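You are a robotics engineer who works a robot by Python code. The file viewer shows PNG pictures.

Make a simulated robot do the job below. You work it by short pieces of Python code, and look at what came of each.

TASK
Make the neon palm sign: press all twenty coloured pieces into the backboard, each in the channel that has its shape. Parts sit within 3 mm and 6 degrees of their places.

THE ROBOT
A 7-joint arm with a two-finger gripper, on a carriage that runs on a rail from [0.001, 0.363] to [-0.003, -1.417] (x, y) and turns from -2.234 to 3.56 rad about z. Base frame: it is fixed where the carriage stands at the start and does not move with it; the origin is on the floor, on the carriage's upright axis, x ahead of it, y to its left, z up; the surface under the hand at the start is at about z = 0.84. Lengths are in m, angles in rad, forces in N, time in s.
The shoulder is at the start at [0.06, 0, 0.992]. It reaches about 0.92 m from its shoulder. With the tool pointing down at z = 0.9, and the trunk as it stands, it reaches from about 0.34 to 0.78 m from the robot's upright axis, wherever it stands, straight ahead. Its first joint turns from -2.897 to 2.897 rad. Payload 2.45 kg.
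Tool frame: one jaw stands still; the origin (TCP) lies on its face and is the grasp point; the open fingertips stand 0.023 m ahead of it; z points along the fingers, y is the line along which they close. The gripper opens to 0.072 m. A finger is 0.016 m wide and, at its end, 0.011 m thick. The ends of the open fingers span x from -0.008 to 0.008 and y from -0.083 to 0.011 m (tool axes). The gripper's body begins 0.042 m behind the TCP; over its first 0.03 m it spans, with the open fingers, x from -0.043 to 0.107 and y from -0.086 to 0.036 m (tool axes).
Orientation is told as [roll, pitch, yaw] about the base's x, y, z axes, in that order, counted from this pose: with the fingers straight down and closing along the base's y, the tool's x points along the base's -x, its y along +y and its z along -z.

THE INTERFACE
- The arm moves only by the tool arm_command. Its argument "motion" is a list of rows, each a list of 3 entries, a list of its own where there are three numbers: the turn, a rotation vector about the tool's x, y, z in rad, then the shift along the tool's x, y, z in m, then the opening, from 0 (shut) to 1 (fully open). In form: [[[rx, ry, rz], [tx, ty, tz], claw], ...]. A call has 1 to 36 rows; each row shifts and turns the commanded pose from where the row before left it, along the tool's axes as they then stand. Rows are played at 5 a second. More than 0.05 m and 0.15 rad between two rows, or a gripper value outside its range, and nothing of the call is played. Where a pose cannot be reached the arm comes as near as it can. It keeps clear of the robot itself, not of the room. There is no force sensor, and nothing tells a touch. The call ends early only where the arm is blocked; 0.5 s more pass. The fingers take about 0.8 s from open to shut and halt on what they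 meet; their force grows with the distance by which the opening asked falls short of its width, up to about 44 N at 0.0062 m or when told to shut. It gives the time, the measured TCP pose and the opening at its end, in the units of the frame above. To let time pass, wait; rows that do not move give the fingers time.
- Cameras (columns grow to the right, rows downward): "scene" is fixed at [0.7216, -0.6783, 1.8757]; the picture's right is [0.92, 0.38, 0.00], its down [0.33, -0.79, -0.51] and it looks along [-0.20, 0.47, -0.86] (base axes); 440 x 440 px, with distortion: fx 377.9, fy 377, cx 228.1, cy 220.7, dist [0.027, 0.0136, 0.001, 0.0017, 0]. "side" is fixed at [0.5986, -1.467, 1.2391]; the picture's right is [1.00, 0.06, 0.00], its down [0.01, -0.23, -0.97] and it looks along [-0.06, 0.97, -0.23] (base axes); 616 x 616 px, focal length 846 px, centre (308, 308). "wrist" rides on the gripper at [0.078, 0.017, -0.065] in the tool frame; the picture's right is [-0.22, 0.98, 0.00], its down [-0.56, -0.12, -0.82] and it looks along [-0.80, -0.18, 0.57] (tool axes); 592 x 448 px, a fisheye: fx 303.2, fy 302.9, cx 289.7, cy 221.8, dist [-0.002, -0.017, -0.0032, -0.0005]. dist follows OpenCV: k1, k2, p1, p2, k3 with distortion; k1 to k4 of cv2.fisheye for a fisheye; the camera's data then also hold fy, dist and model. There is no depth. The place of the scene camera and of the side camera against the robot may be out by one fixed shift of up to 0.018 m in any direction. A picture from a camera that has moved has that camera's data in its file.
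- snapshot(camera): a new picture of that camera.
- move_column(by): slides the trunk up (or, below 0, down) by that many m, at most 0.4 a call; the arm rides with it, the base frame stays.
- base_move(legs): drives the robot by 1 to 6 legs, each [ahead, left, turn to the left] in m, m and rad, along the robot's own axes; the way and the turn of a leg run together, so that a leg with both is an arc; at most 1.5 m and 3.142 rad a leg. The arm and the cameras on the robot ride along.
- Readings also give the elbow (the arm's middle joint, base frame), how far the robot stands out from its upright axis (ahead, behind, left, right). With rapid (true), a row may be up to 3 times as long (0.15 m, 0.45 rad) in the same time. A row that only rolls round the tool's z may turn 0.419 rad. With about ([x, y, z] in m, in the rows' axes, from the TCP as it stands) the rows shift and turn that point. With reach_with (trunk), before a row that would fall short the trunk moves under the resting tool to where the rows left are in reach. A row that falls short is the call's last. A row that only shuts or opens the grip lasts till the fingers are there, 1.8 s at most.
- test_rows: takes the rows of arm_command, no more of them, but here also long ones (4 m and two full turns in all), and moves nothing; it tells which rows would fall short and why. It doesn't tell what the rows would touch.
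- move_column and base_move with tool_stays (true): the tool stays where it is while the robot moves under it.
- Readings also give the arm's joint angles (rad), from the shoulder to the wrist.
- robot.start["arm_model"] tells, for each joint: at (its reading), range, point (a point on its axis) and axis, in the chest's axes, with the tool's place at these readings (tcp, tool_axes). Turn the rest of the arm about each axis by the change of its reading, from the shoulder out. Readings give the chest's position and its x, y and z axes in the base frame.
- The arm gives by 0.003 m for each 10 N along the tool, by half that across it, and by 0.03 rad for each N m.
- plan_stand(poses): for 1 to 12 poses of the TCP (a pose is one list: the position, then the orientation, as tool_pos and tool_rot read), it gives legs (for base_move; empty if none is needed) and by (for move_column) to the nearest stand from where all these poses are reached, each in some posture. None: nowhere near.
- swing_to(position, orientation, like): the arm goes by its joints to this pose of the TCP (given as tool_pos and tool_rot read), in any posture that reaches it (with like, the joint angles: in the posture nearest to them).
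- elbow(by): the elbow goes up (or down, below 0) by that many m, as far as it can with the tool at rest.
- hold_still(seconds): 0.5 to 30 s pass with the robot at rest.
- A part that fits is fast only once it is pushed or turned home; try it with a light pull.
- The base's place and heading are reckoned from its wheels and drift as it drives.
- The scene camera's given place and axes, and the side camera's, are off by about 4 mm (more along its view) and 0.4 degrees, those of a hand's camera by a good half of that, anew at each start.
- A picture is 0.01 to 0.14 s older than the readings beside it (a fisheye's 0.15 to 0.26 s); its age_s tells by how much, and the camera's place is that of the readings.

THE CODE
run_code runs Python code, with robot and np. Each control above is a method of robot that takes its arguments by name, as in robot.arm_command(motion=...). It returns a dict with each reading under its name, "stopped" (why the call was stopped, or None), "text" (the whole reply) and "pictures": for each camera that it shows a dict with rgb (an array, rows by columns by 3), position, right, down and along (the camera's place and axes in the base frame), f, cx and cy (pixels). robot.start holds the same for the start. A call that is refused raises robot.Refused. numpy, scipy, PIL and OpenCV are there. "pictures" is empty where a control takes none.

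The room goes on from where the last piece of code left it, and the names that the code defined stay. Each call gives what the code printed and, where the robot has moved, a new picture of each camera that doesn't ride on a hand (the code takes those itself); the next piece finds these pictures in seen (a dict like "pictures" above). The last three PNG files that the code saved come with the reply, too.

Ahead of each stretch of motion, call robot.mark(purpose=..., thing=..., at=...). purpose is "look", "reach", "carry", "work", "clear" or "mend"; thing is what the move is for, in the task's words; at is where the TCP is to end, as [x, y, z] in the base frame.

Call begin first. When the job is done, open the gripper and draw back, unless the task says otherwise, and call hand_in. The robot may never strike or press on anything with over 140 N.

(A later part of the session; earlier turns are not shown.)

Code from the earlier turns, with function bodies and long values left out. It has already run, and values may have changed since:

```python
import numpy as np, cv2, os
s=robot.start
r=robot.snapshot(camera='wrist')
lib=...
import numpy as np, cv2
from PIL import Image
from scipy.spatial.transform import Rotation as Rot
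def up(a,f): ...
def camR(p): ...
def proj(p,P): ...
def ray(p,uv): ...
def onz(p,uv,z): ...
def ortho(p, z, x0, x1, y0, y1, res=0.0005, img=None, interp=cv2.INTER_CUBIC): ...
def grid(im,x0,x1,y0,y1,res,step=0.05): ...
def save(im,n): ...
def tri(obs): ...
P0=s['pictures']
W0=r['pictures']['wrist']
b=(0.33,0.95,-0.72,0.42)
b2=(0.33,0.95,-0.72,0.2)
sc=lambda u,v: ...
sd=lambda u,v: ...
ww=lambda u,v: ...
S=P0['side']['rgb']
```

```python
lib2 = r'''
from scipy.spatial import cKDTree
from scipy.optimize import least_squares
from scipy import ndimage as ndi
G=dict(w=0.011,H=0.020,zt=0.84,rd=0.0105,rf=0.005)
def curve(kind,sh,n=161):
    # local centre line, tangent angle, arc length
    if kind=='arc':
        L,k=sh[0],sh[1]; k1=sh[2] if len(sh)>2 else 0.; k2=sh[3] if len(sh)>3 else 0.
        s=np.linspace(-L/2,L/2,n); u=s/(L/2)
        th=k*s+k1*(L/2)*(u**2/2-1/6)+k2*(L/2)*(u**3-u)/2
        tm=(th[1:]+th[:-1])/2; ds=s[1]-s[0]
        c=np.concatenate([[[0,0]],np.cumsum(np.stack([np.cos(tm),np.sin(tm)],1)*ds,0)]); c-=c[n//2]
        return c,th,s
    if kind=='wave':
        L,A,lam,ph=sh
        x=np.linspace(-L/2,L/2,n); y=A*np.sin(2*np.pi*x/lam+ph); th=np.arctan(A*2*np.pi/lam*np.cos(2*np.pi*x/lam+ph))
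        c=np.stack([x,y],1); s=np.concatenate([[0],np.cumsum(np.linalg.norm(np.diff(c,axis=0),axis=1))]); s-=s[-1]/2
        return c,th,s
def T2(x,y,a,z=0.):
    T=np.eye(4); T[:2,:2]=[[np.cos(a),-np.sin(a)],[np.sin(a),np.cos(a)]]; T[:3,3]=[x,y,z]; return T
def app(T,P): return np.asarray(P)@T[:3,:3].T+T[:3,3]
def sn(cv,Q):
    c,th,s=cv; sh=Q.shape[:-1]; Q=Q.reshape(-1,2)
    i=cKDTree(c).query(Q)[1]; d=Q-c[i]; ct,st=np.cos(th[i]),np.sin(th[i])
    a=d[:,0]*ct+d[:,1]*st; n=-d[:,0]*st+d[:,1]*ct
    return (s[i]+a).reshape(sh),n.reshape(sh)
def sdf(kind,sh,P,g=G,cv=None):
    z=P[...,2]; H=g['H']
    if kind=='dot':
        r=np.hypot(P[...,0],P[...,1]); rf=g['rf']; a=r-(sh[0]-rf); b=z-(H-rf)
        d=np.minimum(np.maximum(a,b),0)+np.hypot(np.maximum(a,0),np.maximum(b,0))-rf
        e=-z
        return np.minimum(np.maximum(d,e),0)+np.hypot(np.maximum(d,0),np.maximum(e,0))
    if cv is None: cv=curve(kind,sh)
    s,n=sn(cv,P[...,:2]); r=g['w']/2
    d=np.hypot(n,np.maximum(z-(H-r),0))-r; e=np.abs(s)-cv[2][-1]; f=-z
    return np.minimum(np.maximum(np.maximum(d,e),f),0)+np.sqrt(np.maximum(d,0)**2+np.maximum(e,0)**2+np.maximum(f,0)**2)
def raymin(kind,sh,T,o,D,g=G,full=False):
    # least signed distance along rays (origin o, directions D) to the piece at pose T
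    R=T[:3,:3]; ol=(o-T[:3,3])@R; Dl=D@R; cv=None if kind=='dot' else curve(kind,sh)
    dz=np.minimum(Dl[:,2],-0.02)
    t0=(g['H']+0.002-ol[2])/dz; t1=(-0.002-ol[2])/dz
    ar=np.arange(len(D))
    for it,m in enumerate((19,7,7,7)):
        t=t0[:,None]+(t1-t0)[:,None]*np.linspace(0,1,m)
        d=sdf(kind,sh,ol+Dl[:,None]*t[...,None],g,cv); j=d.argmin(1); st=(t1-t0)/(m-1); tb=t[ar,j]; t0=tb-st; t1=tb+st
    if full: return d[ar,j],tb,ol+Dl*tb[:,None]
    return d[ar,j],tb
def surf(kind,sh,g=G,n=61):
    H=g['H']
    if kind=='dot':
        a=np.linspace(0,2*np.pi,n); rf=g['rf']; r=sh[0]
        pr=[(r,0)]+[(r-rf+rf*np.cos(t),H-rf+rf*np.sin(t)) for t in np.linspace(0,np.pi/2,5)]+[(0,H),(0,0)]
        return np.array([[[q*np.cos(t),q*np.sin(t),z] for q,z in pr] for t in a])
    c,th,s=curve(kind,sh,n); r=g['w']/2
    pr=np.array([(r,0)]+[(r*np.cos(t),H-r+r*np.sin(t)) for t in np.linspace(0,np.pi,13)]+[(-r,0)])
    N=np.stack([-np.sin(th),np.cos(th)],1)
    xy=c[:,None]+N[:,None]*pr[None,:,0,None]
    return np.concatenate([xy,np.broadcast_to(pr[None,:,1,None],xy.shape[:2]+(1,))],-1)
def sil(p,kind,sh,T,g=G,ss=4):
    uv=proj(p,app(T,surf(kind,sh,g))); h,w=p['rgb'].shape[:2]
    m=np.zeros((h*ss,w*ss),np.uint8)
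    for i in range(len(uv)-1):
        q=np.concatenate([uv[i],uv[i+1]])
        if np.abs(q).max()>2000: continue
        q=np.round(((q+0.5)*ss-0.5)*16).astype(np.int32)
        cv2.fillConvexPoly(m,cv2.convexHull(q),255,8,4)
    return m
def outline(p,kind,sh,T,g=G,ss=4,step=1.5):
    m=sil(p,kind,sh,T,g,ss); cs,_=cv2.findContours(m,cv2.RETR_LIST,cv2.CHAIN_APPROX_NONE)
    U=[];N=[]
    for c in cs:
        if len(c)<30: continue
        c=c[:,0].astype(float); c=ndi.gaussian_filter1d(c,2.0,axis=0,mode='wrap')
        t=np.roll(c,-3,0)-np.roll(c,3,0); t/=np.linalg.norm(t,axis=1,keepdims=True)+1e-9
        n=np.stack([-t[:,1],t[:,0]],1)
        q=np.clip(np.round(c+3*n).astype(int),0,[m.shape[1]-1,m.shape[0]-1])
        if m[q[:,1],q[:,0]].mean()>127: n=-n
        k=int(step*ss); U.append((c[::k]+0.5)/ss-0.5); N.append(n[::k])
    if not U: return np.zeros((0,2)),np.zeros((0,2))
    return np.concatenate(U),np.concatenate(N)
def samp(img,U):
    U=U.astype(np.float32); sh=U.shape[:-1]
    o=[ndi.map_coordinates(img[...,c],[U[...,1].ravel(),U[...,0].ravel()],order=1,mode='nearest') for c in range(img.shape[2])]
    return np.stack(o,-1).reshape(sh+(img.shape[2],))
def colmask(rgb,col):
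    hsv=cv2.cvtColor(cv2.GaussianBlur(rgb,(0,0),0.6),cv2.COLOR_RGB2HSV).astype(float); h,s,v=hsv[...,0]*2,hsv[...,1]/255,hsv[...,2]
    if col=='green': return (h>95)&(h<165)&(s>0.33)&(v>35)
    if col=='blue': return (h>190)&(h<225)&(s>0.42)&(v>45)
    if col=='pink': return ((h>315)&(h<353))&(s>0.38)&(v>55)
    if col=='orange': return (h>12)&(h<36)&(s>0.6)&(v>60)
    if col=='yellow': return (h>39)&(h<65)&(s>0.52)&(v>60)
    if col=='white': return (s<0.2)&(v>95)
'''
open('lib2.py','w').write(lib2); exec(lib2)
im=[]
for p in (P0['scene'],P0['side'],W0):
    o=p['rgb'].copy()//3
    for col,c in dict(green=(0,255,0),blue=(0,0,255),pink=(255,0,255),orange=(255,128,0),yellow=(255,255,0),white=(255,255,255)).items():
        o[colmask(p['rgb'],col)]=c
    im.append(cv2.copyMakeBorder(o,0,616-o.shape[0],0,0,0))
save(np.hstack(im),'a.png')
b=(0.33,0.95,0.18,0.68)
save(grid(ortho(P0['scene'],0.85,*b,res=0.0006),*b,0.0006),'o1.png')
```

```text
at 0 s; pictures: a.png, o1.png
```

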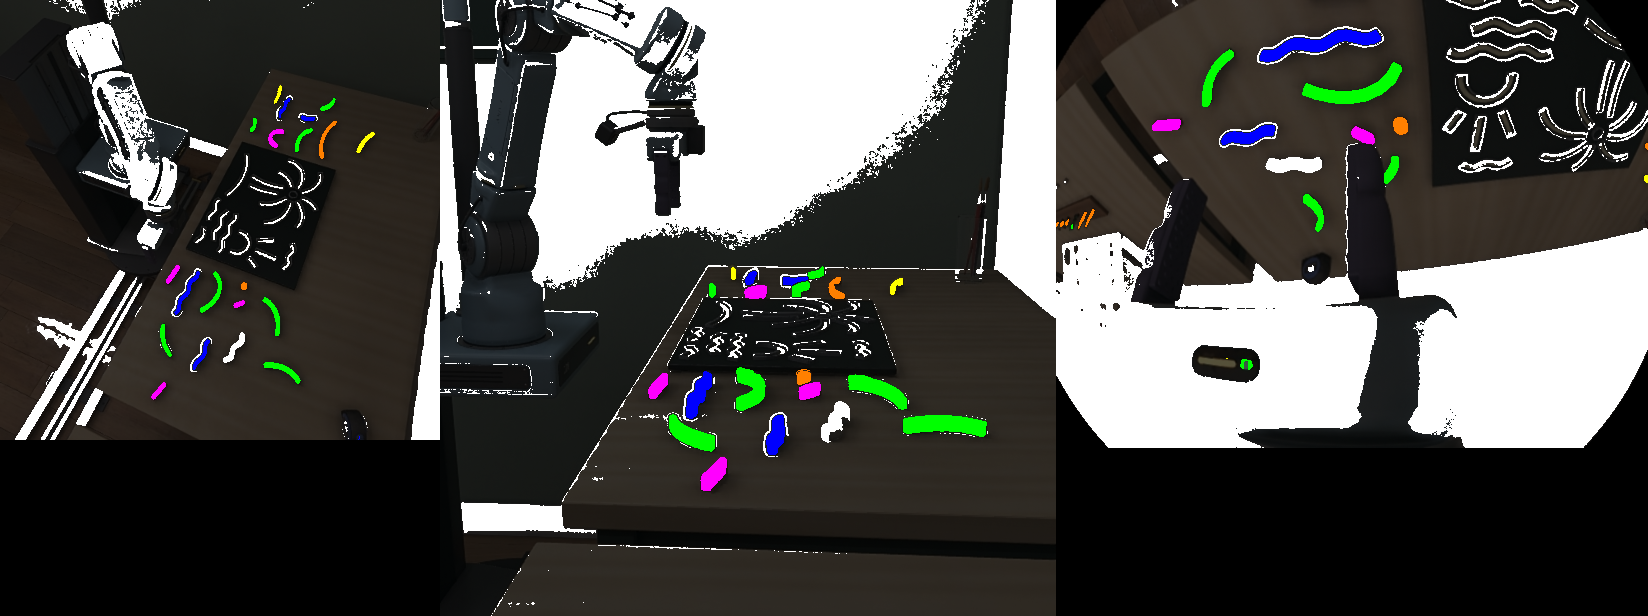

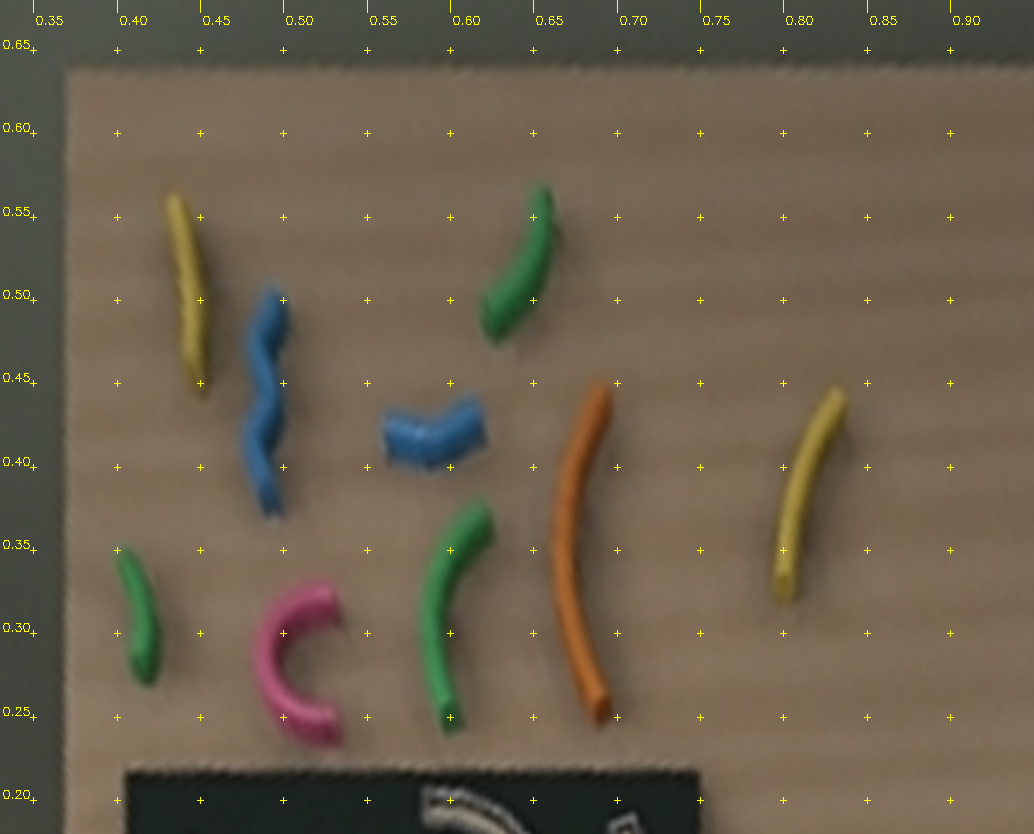

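```python
lib3 = r'''
def getmask(p,col):
    k='m_'+col
    if k not in p: p[k]=colmask(p['rgb'],col).astype(np.float32)[...,None]
    return p[k]
def edges(p,col,kind,sh,T,g=G,R=4.,step=1.5,excl=None,coarse=True):
    U,N=outline(p,kind,sh,T,g,step=step); h,w=p['rgb'].shape[:2]
    ok=(U[:,0]>4)&(U[:,0]<w-5)&(U[:,1]>4)&(U[:,1]<h-5); U=U[ok];N=N[ok]
    if len(U)==0: return U
    if 'fl' not in p: p['fl']=p['rgb'].astype(np.float32)
    E=U
    if coarse and col!='white':
        t=np.arange(-R-1,R+1.01,0.25); m=samp(getmask(p,col),U[:,None]+N[:,None]*t[None,:,None])[...,0]
        cr=(m[:,:-1]>=0.5)&(m[:,1:]<0.5); sc_=np.where(cr,np.abs(t[:-1]),99); j=sc_.argmin(1); ok=sc_.min(1)<R
        E=(U+N*t[j][:,None])[ok]; N=N[ok]
        if len(E)==0: return E
    # largest colour step
    Rr=1.5 if (coarse and col!='white') else R
    t=np.arange(-Rr,Rr+0.01,0.25); Q=E[:,None]+N[:,None]*t[None,:,None]
    a=samp(p['fl'],Q-N[:,None]*0.8); b=samp(p['fl'],Q+N[:,None]*0.8); d=a-b
    if col=='white':
        gsc=(a[...,2]/(a[...,0]+1)-b[...,2]/(b[...,0]+1))
    else:
        dl=d.mean(-1,keepdims=True); gsc=np.sqrt(((d-dl)**2).sum(-1)+0.3*3*dl[...,0]**2)
    j=gsc.argmax(1); ok=(j>0)&(j<len(t)-1); E=(E+N*t[j][:,None])[ok]; N=N[ok]
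    for it in range(2):
        t=np.arange(-2,2.01,0.25); pr=samp(p['fl'],E[:,None]+N[:,None]*t[None,:,None])
        ci=pr[:,:3].mean(1); co=pr[:,-3:].mean(1); d=ci-co; wv=d-0.6*d.mean(-1,keepdims=True)
        al=((pr-co[:,None])*wv[:,None]).sum(-1)/((d*wv).sum(-1)[:,None]+1e-6)
        cr=(al[:,:-1]>=0.5)&(al[:,1:]<0.5); sc_=np.where(cr,np.abs(t[:-1]+0.125),99); j=sc_.argmin(1); ar=np.arange(len(E))
        off=t[j]+0.25*(al[ar,j]-0.5)/(al[ar,j]-al[ar,j+1]+1e-9)
        ok=(sc_.min(1)<1.2)&(np.linalg.norm(d,axis=1)>18); E=(E+N*off[:,None])[ok]; N=N[ok]
    if len(E)==0: return E
    ok=np.ones(len(E),bool)
    if col!='white':
        ok&=samp(getmask(p,col),E-2*N)[:,0]>0.5; ok&=samp(getmask(p,col),E+2.5*N)[:,0]<0.3
    if excl is not None: ok&=samp(excl.astype(np.float32)[...,None],E)[:,0]<0.3
    return E[ok]
def pres(p,kind,sh,T,E,g=G):
    d,t=raymin(kind,sh,T,p['position'],ray(p,E),g); return d/t*p['f']
def draw(p,kind,sh,T,im,f,org=(0,0),c=(255,255,0),g=G):
    U,N=outline(p,kind,sh,T,g,step=0.5)
    for u in U: cv2.circle(im,tuple(np.round(((u-org)+0.5)*f-0.5).astype(int)),0,c,-1)
def movecam(p,d):
    q={k:v for k,v in p.items()}; R=camR(p)@Rot.from_rotvec(d[3:6]).as_matrix().T
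    q['position']=p['position']+d[:3]; q['right'],q['down'],q['along']=R; return q
def arc3(a,m,b):
    a,m,b=map(np.array,(a,m,b)); ch=b-a; C=np.linalg.norm(ch); t=ch/C; n=np.array([-t[1],t[0]])
    sag=(m-(a+b)/2)@n
    if abs(sag)<1e-5: return [*((a+b)/2),np.arctan2(t[1],t[0])],[C,0.]
    if sag>0: t=-t; n=-n; sag=-sag
    sag=-sag; Rr=(C*C/4+sag*sag)/(2*sag); L=4*Rr*np.arctan(2*sag/C)
    return [*((a+b)/2-n*sag),np.arctan2(t[1],t[0])],[L,1/Rr]
'''
open('lib3.py','w').write(lib3); exec(lib3)
PC={}
def addarc(n,col,a,m,b): 
    po,sh=arc3(a,m,b); PC[n]=dict(col=col,kind='arc',pose=np.array(po),sh=np.array(sh))
addarc('p66','pink',(0.410,-0.309),(0.406,-0.341),(0.402,-0.373))
addarc('p47','pink',(0.523,-0.609),(0.516,-0.632),(0.509,-0.655))
addarc('p35','pink',(0.631,-0.339),(0.6195,-0.351),(0.608,-0.363))
addarc('g1','green',(0.514,-0.288),(0.552,-0.35),(0.526,-0.412))
addarc('g2','green',(0.675,-0.31),(0.722,-0.337),(0.742,-0.393))
addarc('g3','green',(0.735,-0.475),(0.785,-0.463),(0.833,-0.48))
addarc('g4','green',(0.447,-0.48),(0.470,-0.52),(0.507,-0.548))
addarc('g5','green',(0.6,0.248),(0.59,0.31),(0.62,0.368))
addarc('g6','green',(0.404,0.345),(0.417,0.312),(0.417,0.277))
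addarc('g7','green',(0.655,0.56),(0.65,0.52),(0.625,0.485))
addarc('sun','pink',(0.53,0.317),(0.49,0.282),(0.53,0.243))
addarc('isl','orange',(0.692,0.443),(0.667,0.347),(0.69,0.252))
addarc('y1','yellow',(0.433,0.556),(0.445,0.503),(0.449,0.45))
addarc('y2','yellow',(0.833,0.44),(0.81,0.385),(0.80,0.325))
PC['dot']=dict(col='orange',kind='dot',pose=np.array([0.611,-0.295,0.]),sh=np.array([0.0105]))
def addwave(n,col,x,y,a,L,A,lam,ph): PC[n]=dict(col=col,kind='wave',pose=np.array([x,y,a]),sh=np.array([L,A,lam,ph]))
addwave('b146','blue',0.468,-0.374,np.pi/2-0.03,0.146,0.004,0.058,-np.pi/2)
addwave('b88','blue',0.577,-0.513,np.pi/2-0.06,0.088,0.004,0.058,-np.pi/2)
addwave('wh','white',0.651,-0.464,np.pi/2-0.2,0.087,0.004,0.055,np.pi/2)
addwave('b120','blue',0.488,0.437,np.pi/2,0.12,0.004,0.058,-np.pi/2)
addwave('b58','blue',0.59,0.42,0.15,0.058,0.004,0.058,-np.pi/2)
def fit1(pc,views,free_sh=True,its=3,R=4.,g=G,excl=None):
    for it in range(its):
        T=T2(*pc['pose'],g['zt']); Es=[edges(p,pc['col'],pc['kind'],pc['sh'],T,g,R=R,excl=p.get('excl')) for p in views]
        x0=np.r_[pc['pose'],pc['sh']] if free_sh else pc['pose'].copy()
        sc=np.r_[1e-3,1e-3,0.02,{'arc':[1e-3,0.5,0.5,0.5][:len(pc['sh'])],'wave':[1e-3,3e-4,1e-3,0.05],'dot':[1e-3]}[pc['kind']]][:len(x0)]
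        def f(d):
            x=x0+d*sc; sh=x[3:] if free_sh else pc['sh']
            return np.concatenate([pres(p,pc['kind'],sh,T2(*x[:3],g['zt']),E,g) for p,E in zip(views,Es) if len(E)>3]+[d*0.05])
        o=least_squares(f,np.zeros(len(x0)),loss='soft_l1',f_scale=0.4,diff_step=None,jac=lambda d:np.stack([(f(d+0.05*e)-f(d-0.05*e))/0.1 for e in np.eye(len(d))],1),max_nfev=8)
        x=x0+o.x*sc; pc['pose']=x[:3]
        if free_sh: pc['sh']=x[3:]
    return np.sqrt(np.mean(o.fun**2)),[len(E) for E in Es]
import time; t0=time.time()
SC=dict(P0['scene']); SD=dict(P0['side']); 
for n,pc in PC.items():
    print(n,fit1(pc,[SC],R=3.),pc['pose'].round(4),pc['sh'].round(4))
print(time.time()-t0)
im=up(SC['rgb'][70:410,140:390],4)
for n,pc in PC.items(): draw(SC,pc['kind'],pc['sh'],T2(*pc['pose'],G['zt']),im,4,(140,70))
save(im,'a.png')
```

```text
p66 (np.float64(0.3418396226489202), [16]) [ 0.4052 -0.3411 -1.6907] [0.0616 0.3427]
p47 (np.float64(0.6929873383056255), [21]) [ 0.5139 -0.6316 -1.8852] [ 0.0461 -0.6246]
p35 (np.float64(0.5769621649706199), [17]) [ 0.6188 -0.3494 -2.2933] [ 0.0307 -0.9087]
g1 (np.float64(0.48398910271692414), [53]) [ 0.5503 -0.3468  1.6187] [ 0.14   13.4227]
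g2 (np.float64(0.421247404653051), [53]) [ 0.7222 -0.3385  2.2271] [ 0.1149 12.641 ]
g3 (np.float64(0.37363709013058455), [52]) [ 0.7831 -0.4619  3.1129] [ 0.1027 12.4861]
g4 (np.float64(0.3989564456351437), [34]) [ 0.466  -0.5187 -0.8864] [ 0.0867 10.2617]
g5 (np.float64(0.2875678995319063), [34]) [ 0.5894  0.3138 -1.734 ] [ 0.1315 10.8538]
g6 (np.float64(0.2233830181280708), [22]) [0.4165 0.31   1.6963] [ 0.0648 11.7275]
g7 (np.float64(0.18984305183800268), [27]) [0.6473 0.5173 1.1095] [ 0.0778 12.5925]
sun (np.float64(0.5564536070837613), [19]) [ 0.489   0.283  -1.5672] [ 0.1277 27.1193]
isl (np.float64(0.26231893272127516), [45]) [ 0.6669  0.3519 -1.566 ] [0.2045 4.8841]
y1 (np.float64(0.21173357991233094), [14]) [0.4433 0.5025 1.6413] [0.0995 3.529 ]
y2 (np.float64(0.11547247720944287), [22]) [ 0.8076  0.3839 -1.8399] [0.1139 4.9067]
dot (np.float64(0.21736328164539023), [13]) [ 0.6092 -0.2929 -0.    ] [0.0084]
b146 (np.float64(0.6070626959195115), [54]) [ 0.4647 -0.374   1.5212] [ 0.1384  0.0037  0.0573 -1.4425]
b88 (np.float64(0.5162590574683457), [39]) [ 0.5765 -0.5111  1.5047] [ 0.0842  0.0034  0.0595 -1.4485]
wh (np.float64(0.32105007498428856), [47]) [ 0.6513 -0.4649  1.3379] [0.0835 0.0034 0.0441 1.5619]
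b120 (np.float64(0.12246357926689659), [28]) [0.488  0.439  1.5265] [ 0.1187  0.0047  0.0562 -1.653 ]
b58 (np.float64(0.08872658804575151), [19]) [0.5915 0.4203 0.1908] [ 0.0588  0.0044  0.0559 -1.4478]
9.793822765350342
at 0 s; pictures: a.png
```

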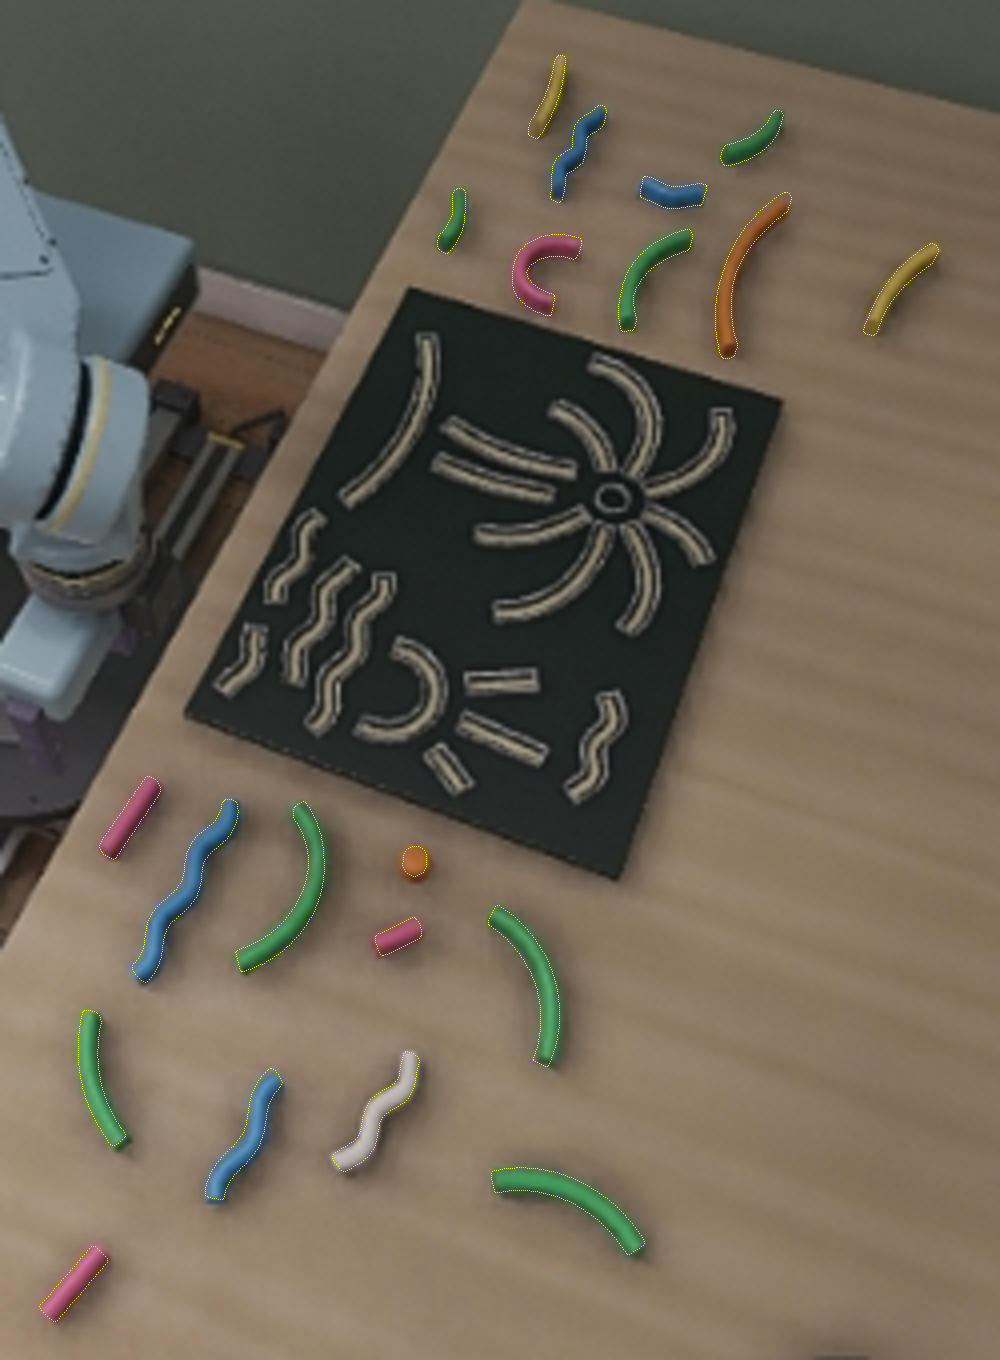

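```python
lib4 = r'''
RD=np.diag([-1.,1.,-1.])
def Rtool(yaw,roll=0.,pitch=0.): return Rot.from_euler('xyz',[roll,pitch,yaw]).as_matrix()@RD
def mkT(pos,R):
    T=np.eye(4); T[:3,:3]=R; T[:3,3]=pos; return T
def Tread(r): return mkT(r['tool_pos'],Rtool(r['tool_rot'][2],r['tool_rot'][0],r['tool_rot'][1]))
def wrap(a): return (a+np.pi)%(2*np.pi)-np.pi
def rows_from(Ts,claws,T0):
    rows=[]; A=T0
    for B,c in zip(Ts,claws):
        D=np.linalg.inv(A)@B
        rows.append([Rot.from_matrix(D[:3,:3]).as_rotvec().tolist(),D[:3,3].tolist(),float(np.clip(c,0,1))]); A=B
    return rows
def stT(s): return mkT(s[:3],Rtool(s[3],s[4],s[5]))
def path(s0,wps,vmax=0.046,wmax=0.14,blend=0.03,ease=True):
    # states: x,y,z,yaw,roll,pitch,opening(m); corners rounded; eased at both ends
    P=[np.array(s0,float)]+[np.array(w,float) for w in wps]
    pts=[P[0]]
    for i in range(1,len(P)-1):
        a,b,c=P[i-1],P[i],P[i+1]
        fa=min(0.5,blend/(np.linalg.norm(b[:3]-a[:3])+1e-9)); fc=min(0.5,blend/(np.linalg.norm(c[:3]-b[:3])+1e-9))
        u=b+(a-b)*fa; v=b+(c-b)*fc
        for t in np.linspace(0,1,12): pts.append((1-t)**2*u+2*t*(1-t)*b+t*t*v)
    pts.append(P[-1]); pts=np.array(pts); d=np.diff(pts,axis=0)
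    cost=np.maximum(np.maximum(np.linalg.norm(d[:,:3],axis=1)/vmax,np.linalg.norm(d[:,3:6],axis=1)/wmax),1e-6)
    cs=np.r_[0,np.cumsum(cost)]; tot=cs[-1]
    n=max(1,int(np.ceil(tot)))
    while True:
        w=np.ones(n)
        if ease and n>=3: w[0]=0.55; w[-1]=0.4
        if ease and n>=5: w[-2]=0.8
        if w.sum()>=tot: break
        n+=1
    u=np.cumsum(w)/w.sum()*tot
    return np.stack([np.interp(u,cs,pts[:,k]) for k in range(pts.shape[1])],1)
def brief(r):
    return 't %.1f pos %s rot %s w %.4f q %s stop %s'%(r['t'],r['tool_pos'],r['tool_rot'],r['grip_width'],r['joint angles'],r['stopped'])
def play(states,verbose=True):
    global CUR,LAST
    states=np.atleast_2d(states)
    for i in range(0,len(states),36):
        S=states[i:i+36]
        r=robot.arm_command(motion=rows_from([stT(s) for s in S],S[:,6]/0.072,stT(CUR)))
        CUR=S[-1].copy(); LAST=r; LOG.append((CUR.copy(),{k:v for k,v in r.items() if k!='pictures'}))
        if verbose: print(brief(r),'| off mm',((np.array(r['tool_pos'])-CUR[:3])*1000).round(1))
        if r['stopped']: print(r['text']); raise RuntimeError('stopped')
    return r
def go(*wps,verbose=True,**k): return play(path(CUR,wps,**k),verbose)
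def test(*wps,**k):
    S=path(CUR,wps,**k); S=S[np.unique(np.linspace(0,len(S)-1,min(36,len(S))).round().astype(int))]
    return robot.test_rows(motion=rows_from([stT(s) for s in S],S[:,6]/0.072,stT(CUR)))
def snap(tag=''):
    p=robot.snapshot(camera='wrist')['pictures']['wrist']
    p['cur']=CUR.copy(); p['read']={k:v for k,v in LAST.items() if k!='pictures'}; p['tag']=tag; p['stand']=STAND; VIEWS.append(p); return p
'''
open('lib4.py','w').write(lib4); exec(lib4)
CUR=np.array([0.4245,-0.3402,1.1199,0,0,0,0.072]); LAST=s; LOG=[]; VIEWS=[]; STAND=0
W0['cur']=CUR.copy(); W0['read']={k:v for k,v in s.items() if k!='pictures'}; W0['tag']='start'; W0['stand']=0; VIEWS.append(W0)
t=test([0.41,-0.385,0.95,1.45,0,0,0.03],[0.41,-0.345,0.87,1.45,0,0,0.03])
print(t)
print(np.linalg.inv(Tread(s))@mkT(W0['position'],camR(W0).T))
```

```text
{'stopped': None, 'text': 'every row is in reach', 'every row is in reach': '', 'pictures': {}}
[[-0.21537646 -0.55879733 -0.80084863  0.07663665]
 [ 0.97652974 -0.12461315 -0.17567367  0.01818325]
 [-0.00163029 -0.81988847  0.57252095 -0.06351822]
 [ 0.          0.          0.          1.        ]]
at 0 s; pictures: scene, side
```

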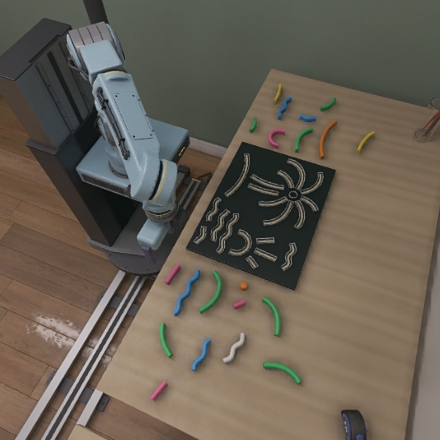

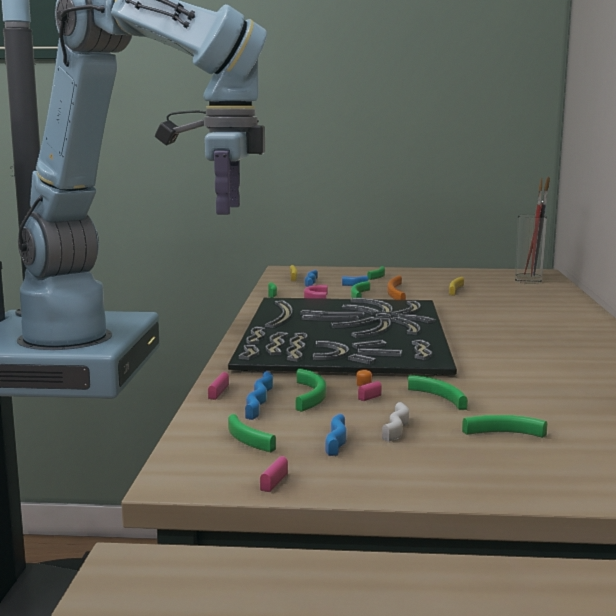

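```python
robot.mark(purpose='reach',thing='long pink ray piece',at=[0.395,-0.344,0.87])
go([0.411,-0.355,1.02,0.75,0,0,0.05]); a=snap('in1'); a2=robot.snapshot(camera='wrist')['pictures']['wrist']
print(np.abs(a['rgb'].astype(int)-a2['rgb']).mean(),a['position'],a2['position'],a['age_s'],a2['age_s'])
go([0.395,-0.365,0.925,1.45,0,0,0.03]); b=snap('hover p66')
for p in VIEWS:
    M=mkT(p['position'],camR(p).T)
    for T in (stT(p['cur']),Tread(p['read'])):
        D=np.linalg.inv(T)@M; print((D[:3,3]*1000).round(2),Rot.from_matrix(D[:3,:3]).as_rotvec().round(4),end=' | ')
    print()
save(up(a['rgb'],2),'a.png'); save(up(b['rgb'],2),'b.png')
```

```text
t 2.1 pos [0.4109, -0.3521, 1.0211] rot [0.003, 0.003, 0.753] w 0.0500 q [0.925, 0.435, 0.187, 1.714, -0.419, 1.18, -1.778] stop None | off mm [-0.1  2.9  1.1]
13.073617981821107 [ 0.3418 -0.3914  1.0841] [ 0.3418 -0.3914  1.0841] 0.242 0.242
t 4.0 pos [0.3933, -0.3632, 0.9251] rot [0.001, 0.001, 1.449] w 0.0308 q [1.058, 0.569, 0.318, 1.847, -0.482, 0.892, -2.29] stop None | off mm [-1.7  1.8  0.1]
[ 76.6  18.4 -63.5] [-0.6839 -0.8519  1.6345] | [ 76.64  18.18 -63.52] [-0.6853 -0.8502  1.6332] | 
[ 75.44  20.54 -64.1 ] [-0.6841 -0.8444  1.6362] | [ 77.48  18.77 -62.71] [-0.6836 -0.8502  1.6367] | 
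[ 74.97  19.31 -63.9 ] [-0.68   -0.8514  1.6364] | [ 76.64  17.39 -63.71] [-0.6805 -0.8524  1.6348] |
at 4 s; pictures: scene, side, a.png, b.png
```

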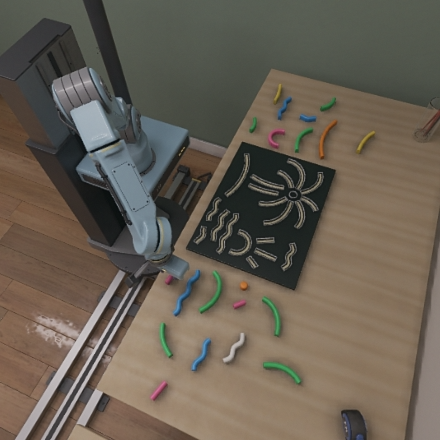

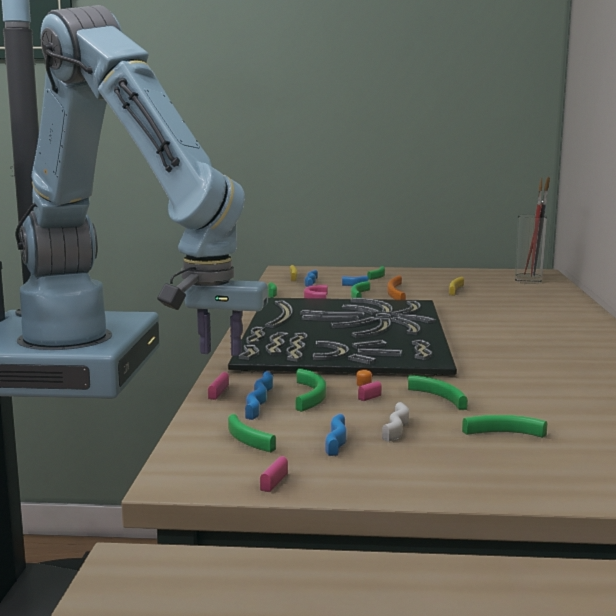

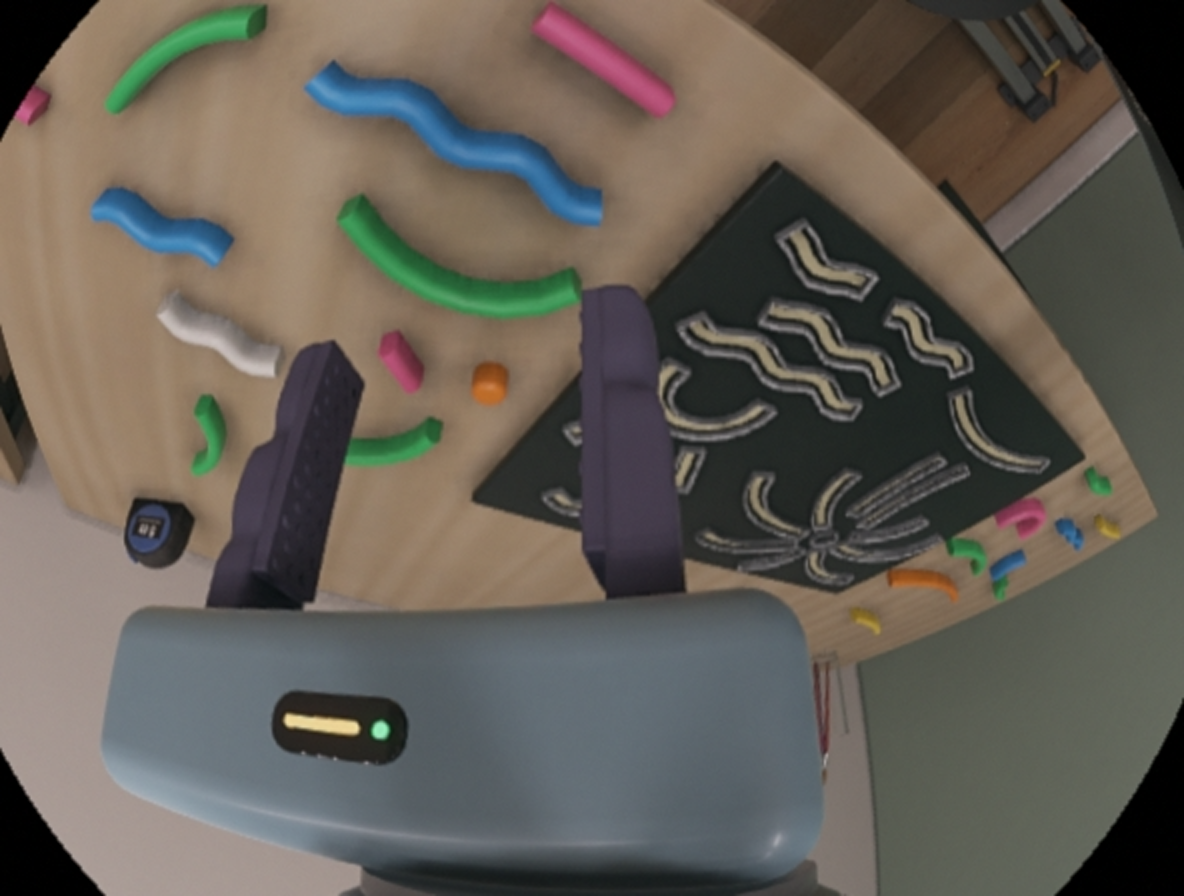

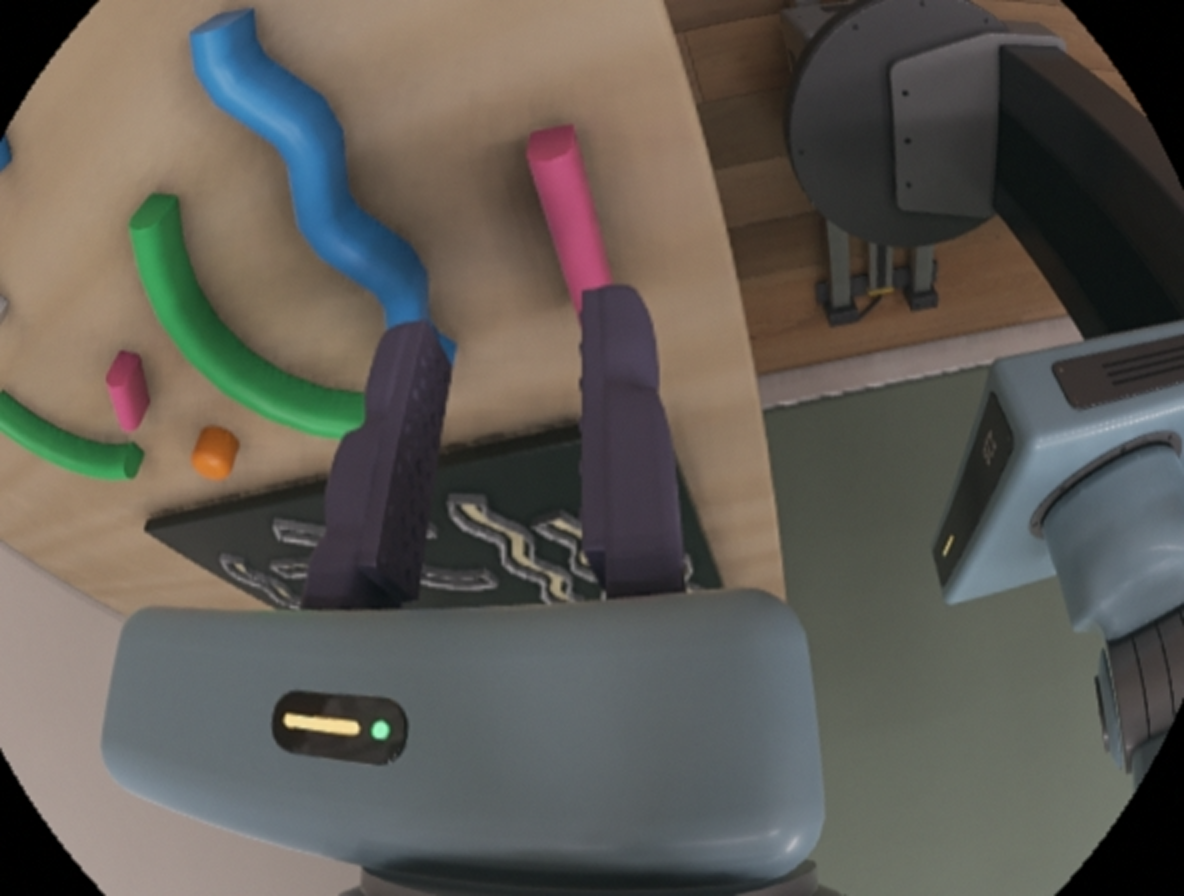

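```python
b2=robot.snapshot(camera='wrist')['pictures']['wrist']; b3=robot.snapshot(camera='wrist')['pictures']['wrist']
print(a['rgb'].mean(),a2['rgb'].mean(),b['rgb'].mean(),b2['rgb'].mean(),b3['rgb'].mean())
print(b['position'],b2['position'],b3['position'],b['age_s'],b2['age_s'],b3['age_s'])
print(np.abs(b['rgb'].astype(int)-b2['rgb']).mean(),np.abs(b3['rgb'].astype(int)-b2['rgb']).mean())
def nd(u,v):
    u=u.astype(float);v=v.astype(float); v*=u.mean()/v.mean(); return np.clip(128+4*(u-v),0,255).astype(np.uint8)
save(np.vstack([np.hstack([a2['rgb'],nd(a['rgb'],a2['rgb'])]),np.hstack([nd(b['rgb'],b2['rgb']),nd(b3['rgb'],b2['rgb'])])]),'a.png')
print(LAST['text'])
```

```text
93.54687122948842 106.60865231861325 90.35770466336872 92.01481685368404 88.73740020712677
[ 0.3668 -0.4371  0.9889] [ 0.3668 -0.4371  0.9889] [ 0.3668 -0.4371  0.9889] 0.253 0.253 0.253
1.7370294401544402 3.298943754021879
t: 4.0
tool_pos: [0.3933, -0.3632, 0.9251]
tool_rot: [0.001, 0.001, 1.449]
grip_width: 0.0308
joint angles: [1.058, 0.569, 0.318, 1.847, -0.482, 0.892, -2.29]
elbow: [0.1942, -0.2123, 1.3152]
joints allow a turn about the tool's z of: [6.283, -1.047]
trunk travel left (down, up): [-0.475, 0.115]
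robot x, y, heading: [0.0004, -0.001, 0.0]
stands out: [0.473, 0.228, 0.573, 1.628]
chest position: [-0.0009, 0.0003, 0.9916]
chest axes: [[1.0, 0.0, 0.0001], [0.0, 1.0, -0.0001], [-0.0001, 0.0001, 1.0]]
at 4 s; pictures: a.png
```

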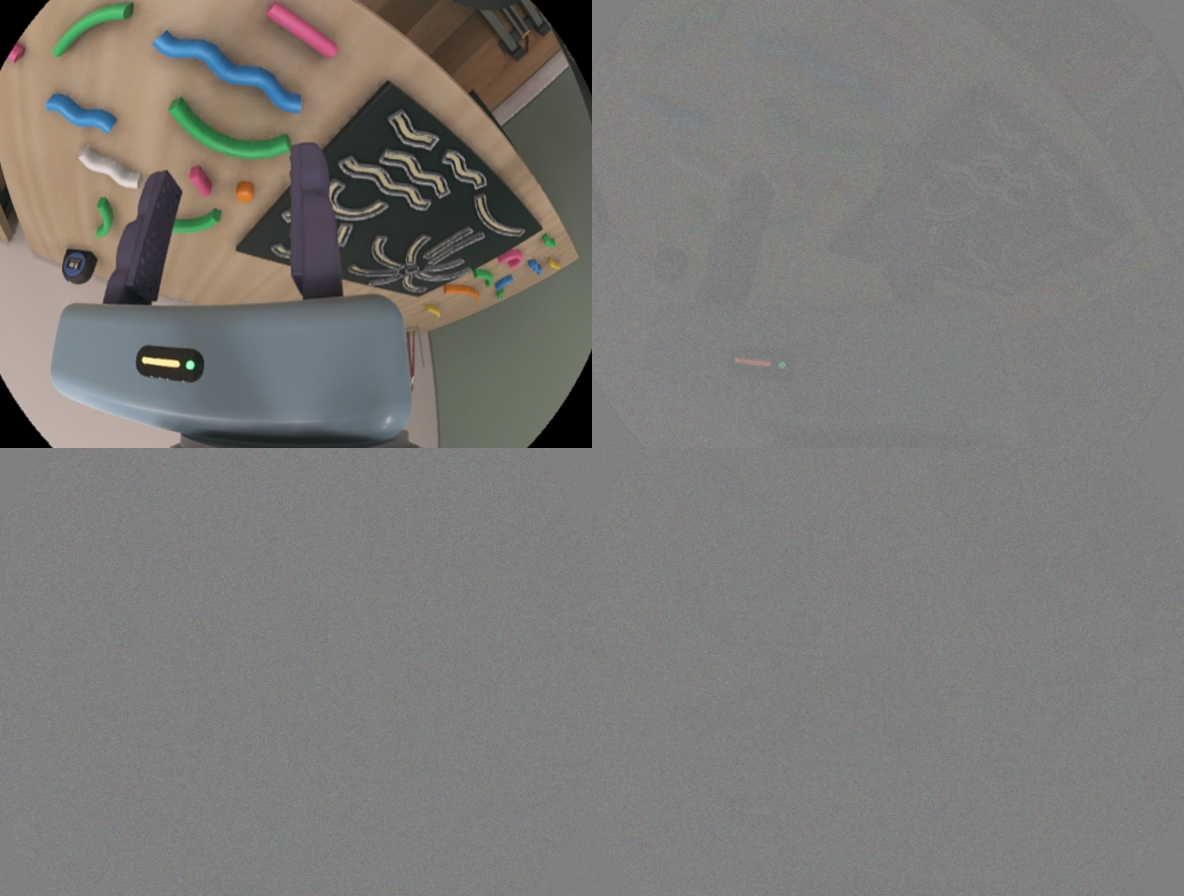

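```python
print(os.cpu_count())
lib5 = r'''
def fingermask(p):
    rgb=cv2.GaussianBlur(p['rgb'],(0,0),1.0).astype(int); R,Gc,B=rgb[...,0],rgb[...,1],rgb[...,2]
    m=(B>Gc+2)&(R>Gc-1)&(R<B+6)&(B<125)&(B<Gc*1.6)
    m[:135]=False; m[:,:70]=False; m[:,350:]=False; m[297:]=False
    m=cv2.morphologyEx(m.astype(np.uint8),cv2.MORPH_OPEN,np.ones((5,5),np.uint8))
    m=cv2.morphologyEx(m,cv2.MORPH_CLOSE,np.ones((7,7),np.uint8))
    cv2.fillPoly(m,[np.array([(291,145),(313,142),(323,149),(329,168),(330,195),(337,225),(343,296),(303,299),(291,276)])],1)
    m[294:,45:418]=1
    yy,xx=np.mgrid[:448,:592]; m[np.hypot(xx-289.7,yy-221.8)>303]=1
    return cv2.dilate(m,np.ones((7,7),np.uint8))>0
def camT(p): return mkT(p['position'],camR(p).T)
def setT(p,T):
    q=dict(p); q['position']=T[:3,3].copy(); q['right'],q['down'],q['along']=T[:3,:3].T; return q
def dT(d): return mkT(d[:3],Rot.from_rotvec(d[3:6]).as_matrix())
def shsc(pc): return np.array({'arc':[1e-3,0.5,0.5,0.5][:len(pc['sh'])],'wave':[1e-3,3e-4,1e-3,0.05],'dot':[1e-3]}[pc['kind']])
def gn(blocks,x,scale,prior,its=3,c=0.4,verbose=True):
    # blocks: (keys, fun(dict)->residuals, weight); x: dict of arrays; prior: key->(mean,sigma)
    keys=list(x); off={}; n=0
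    for k in keys: off[k]=n; n+=len(x[k])
    for it in range(its):
        A=np.zeros((n,n)); b=np.zeros(n); allr=[]
        for ks,f,wt in blocks:
            r0=f(x); cols=[]; idx=[]
            for k in ks:
                for j in range(len(x[k])):
                    if k in prior and prior[k][1][j]==0: continue
                    old=x[k][j]; h=scale[k][j]*0.03; x[k][j]=old+h; cols.append((f(x)-r0)/0.03); x[k][j]=old; idx.append(off[k]+j)
            J=np.array(cols).T; w=wt/(1+(r0/c)**2); allr.append(r0)
            if len(idx): A[np.ix_(idx,idx)]+=J.T@(J*w[:,None]); b[idx]+=J.T@(w*r0)
        for k,(mu,sg) in prior.items():
            for j in range(len(x[k])):
                i=off[k]+j
                if sg[j]==0: A[i,i]+=1e9; continue
                A[i,i]+=(scale[k][j]/sg[j])**2; b[i]+=scale[k][j]/sg[j]**2*(x[k][j]-mu[j])
        d=-np.linalg.solve(A+1e-3*np.eye(n),b)
        for k in keys: x[k]+=d[off[k]:off[k]+len(x[k])]*scale[k]
        ar=np.concatenate(allr)
        if verbose: print('it',it,'n',len(ar),'med',np.median(np.abs(ar)).round(3),'step',np.abs(d).max().round(3))
    C=np.sqrt(np.diag(np.linalg.inv(A+1e-3*np.eye(n))))
    return {k:C[off[k]:off[k]+len(x[k])]*scale[k] for k in keys},allr
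'''
open('lib5.py','w').write(lib5); exec(lib5)
for p in VIEWS: p['excl']=fingermask(p)
for n in ('p66','p47','p35'): PC[n]['sh'][1]=0
X={'mount':np.zeros(6),'sc':np.zeros(6),'sd':np.zeros(6),'g':np.array([0.011,0.020,0.84])}
X['sc'][:3]=camR(SC)@np.array([-0.003,-0.006,0]); 
def overlay(p,names,f=2,g=G):
    im=up(p['rgb'],f)
    for n in names:
        pc=PC[n]; draw(p,pc['kind'],pc['sh'],T2(*pc['pose'],g['zt']),im,f,g=g)
    return im
im=[overlay(p,PC,1) for p in VIEWS]
for i,p in zip(im,VIEWS): i[p['excl']]//=2
save(np.hstack(im),'a.png'); save(overlay(SD,PC,2),'b.png')
```

```text
2
at 4 s; pictures: a.png, b.png
```

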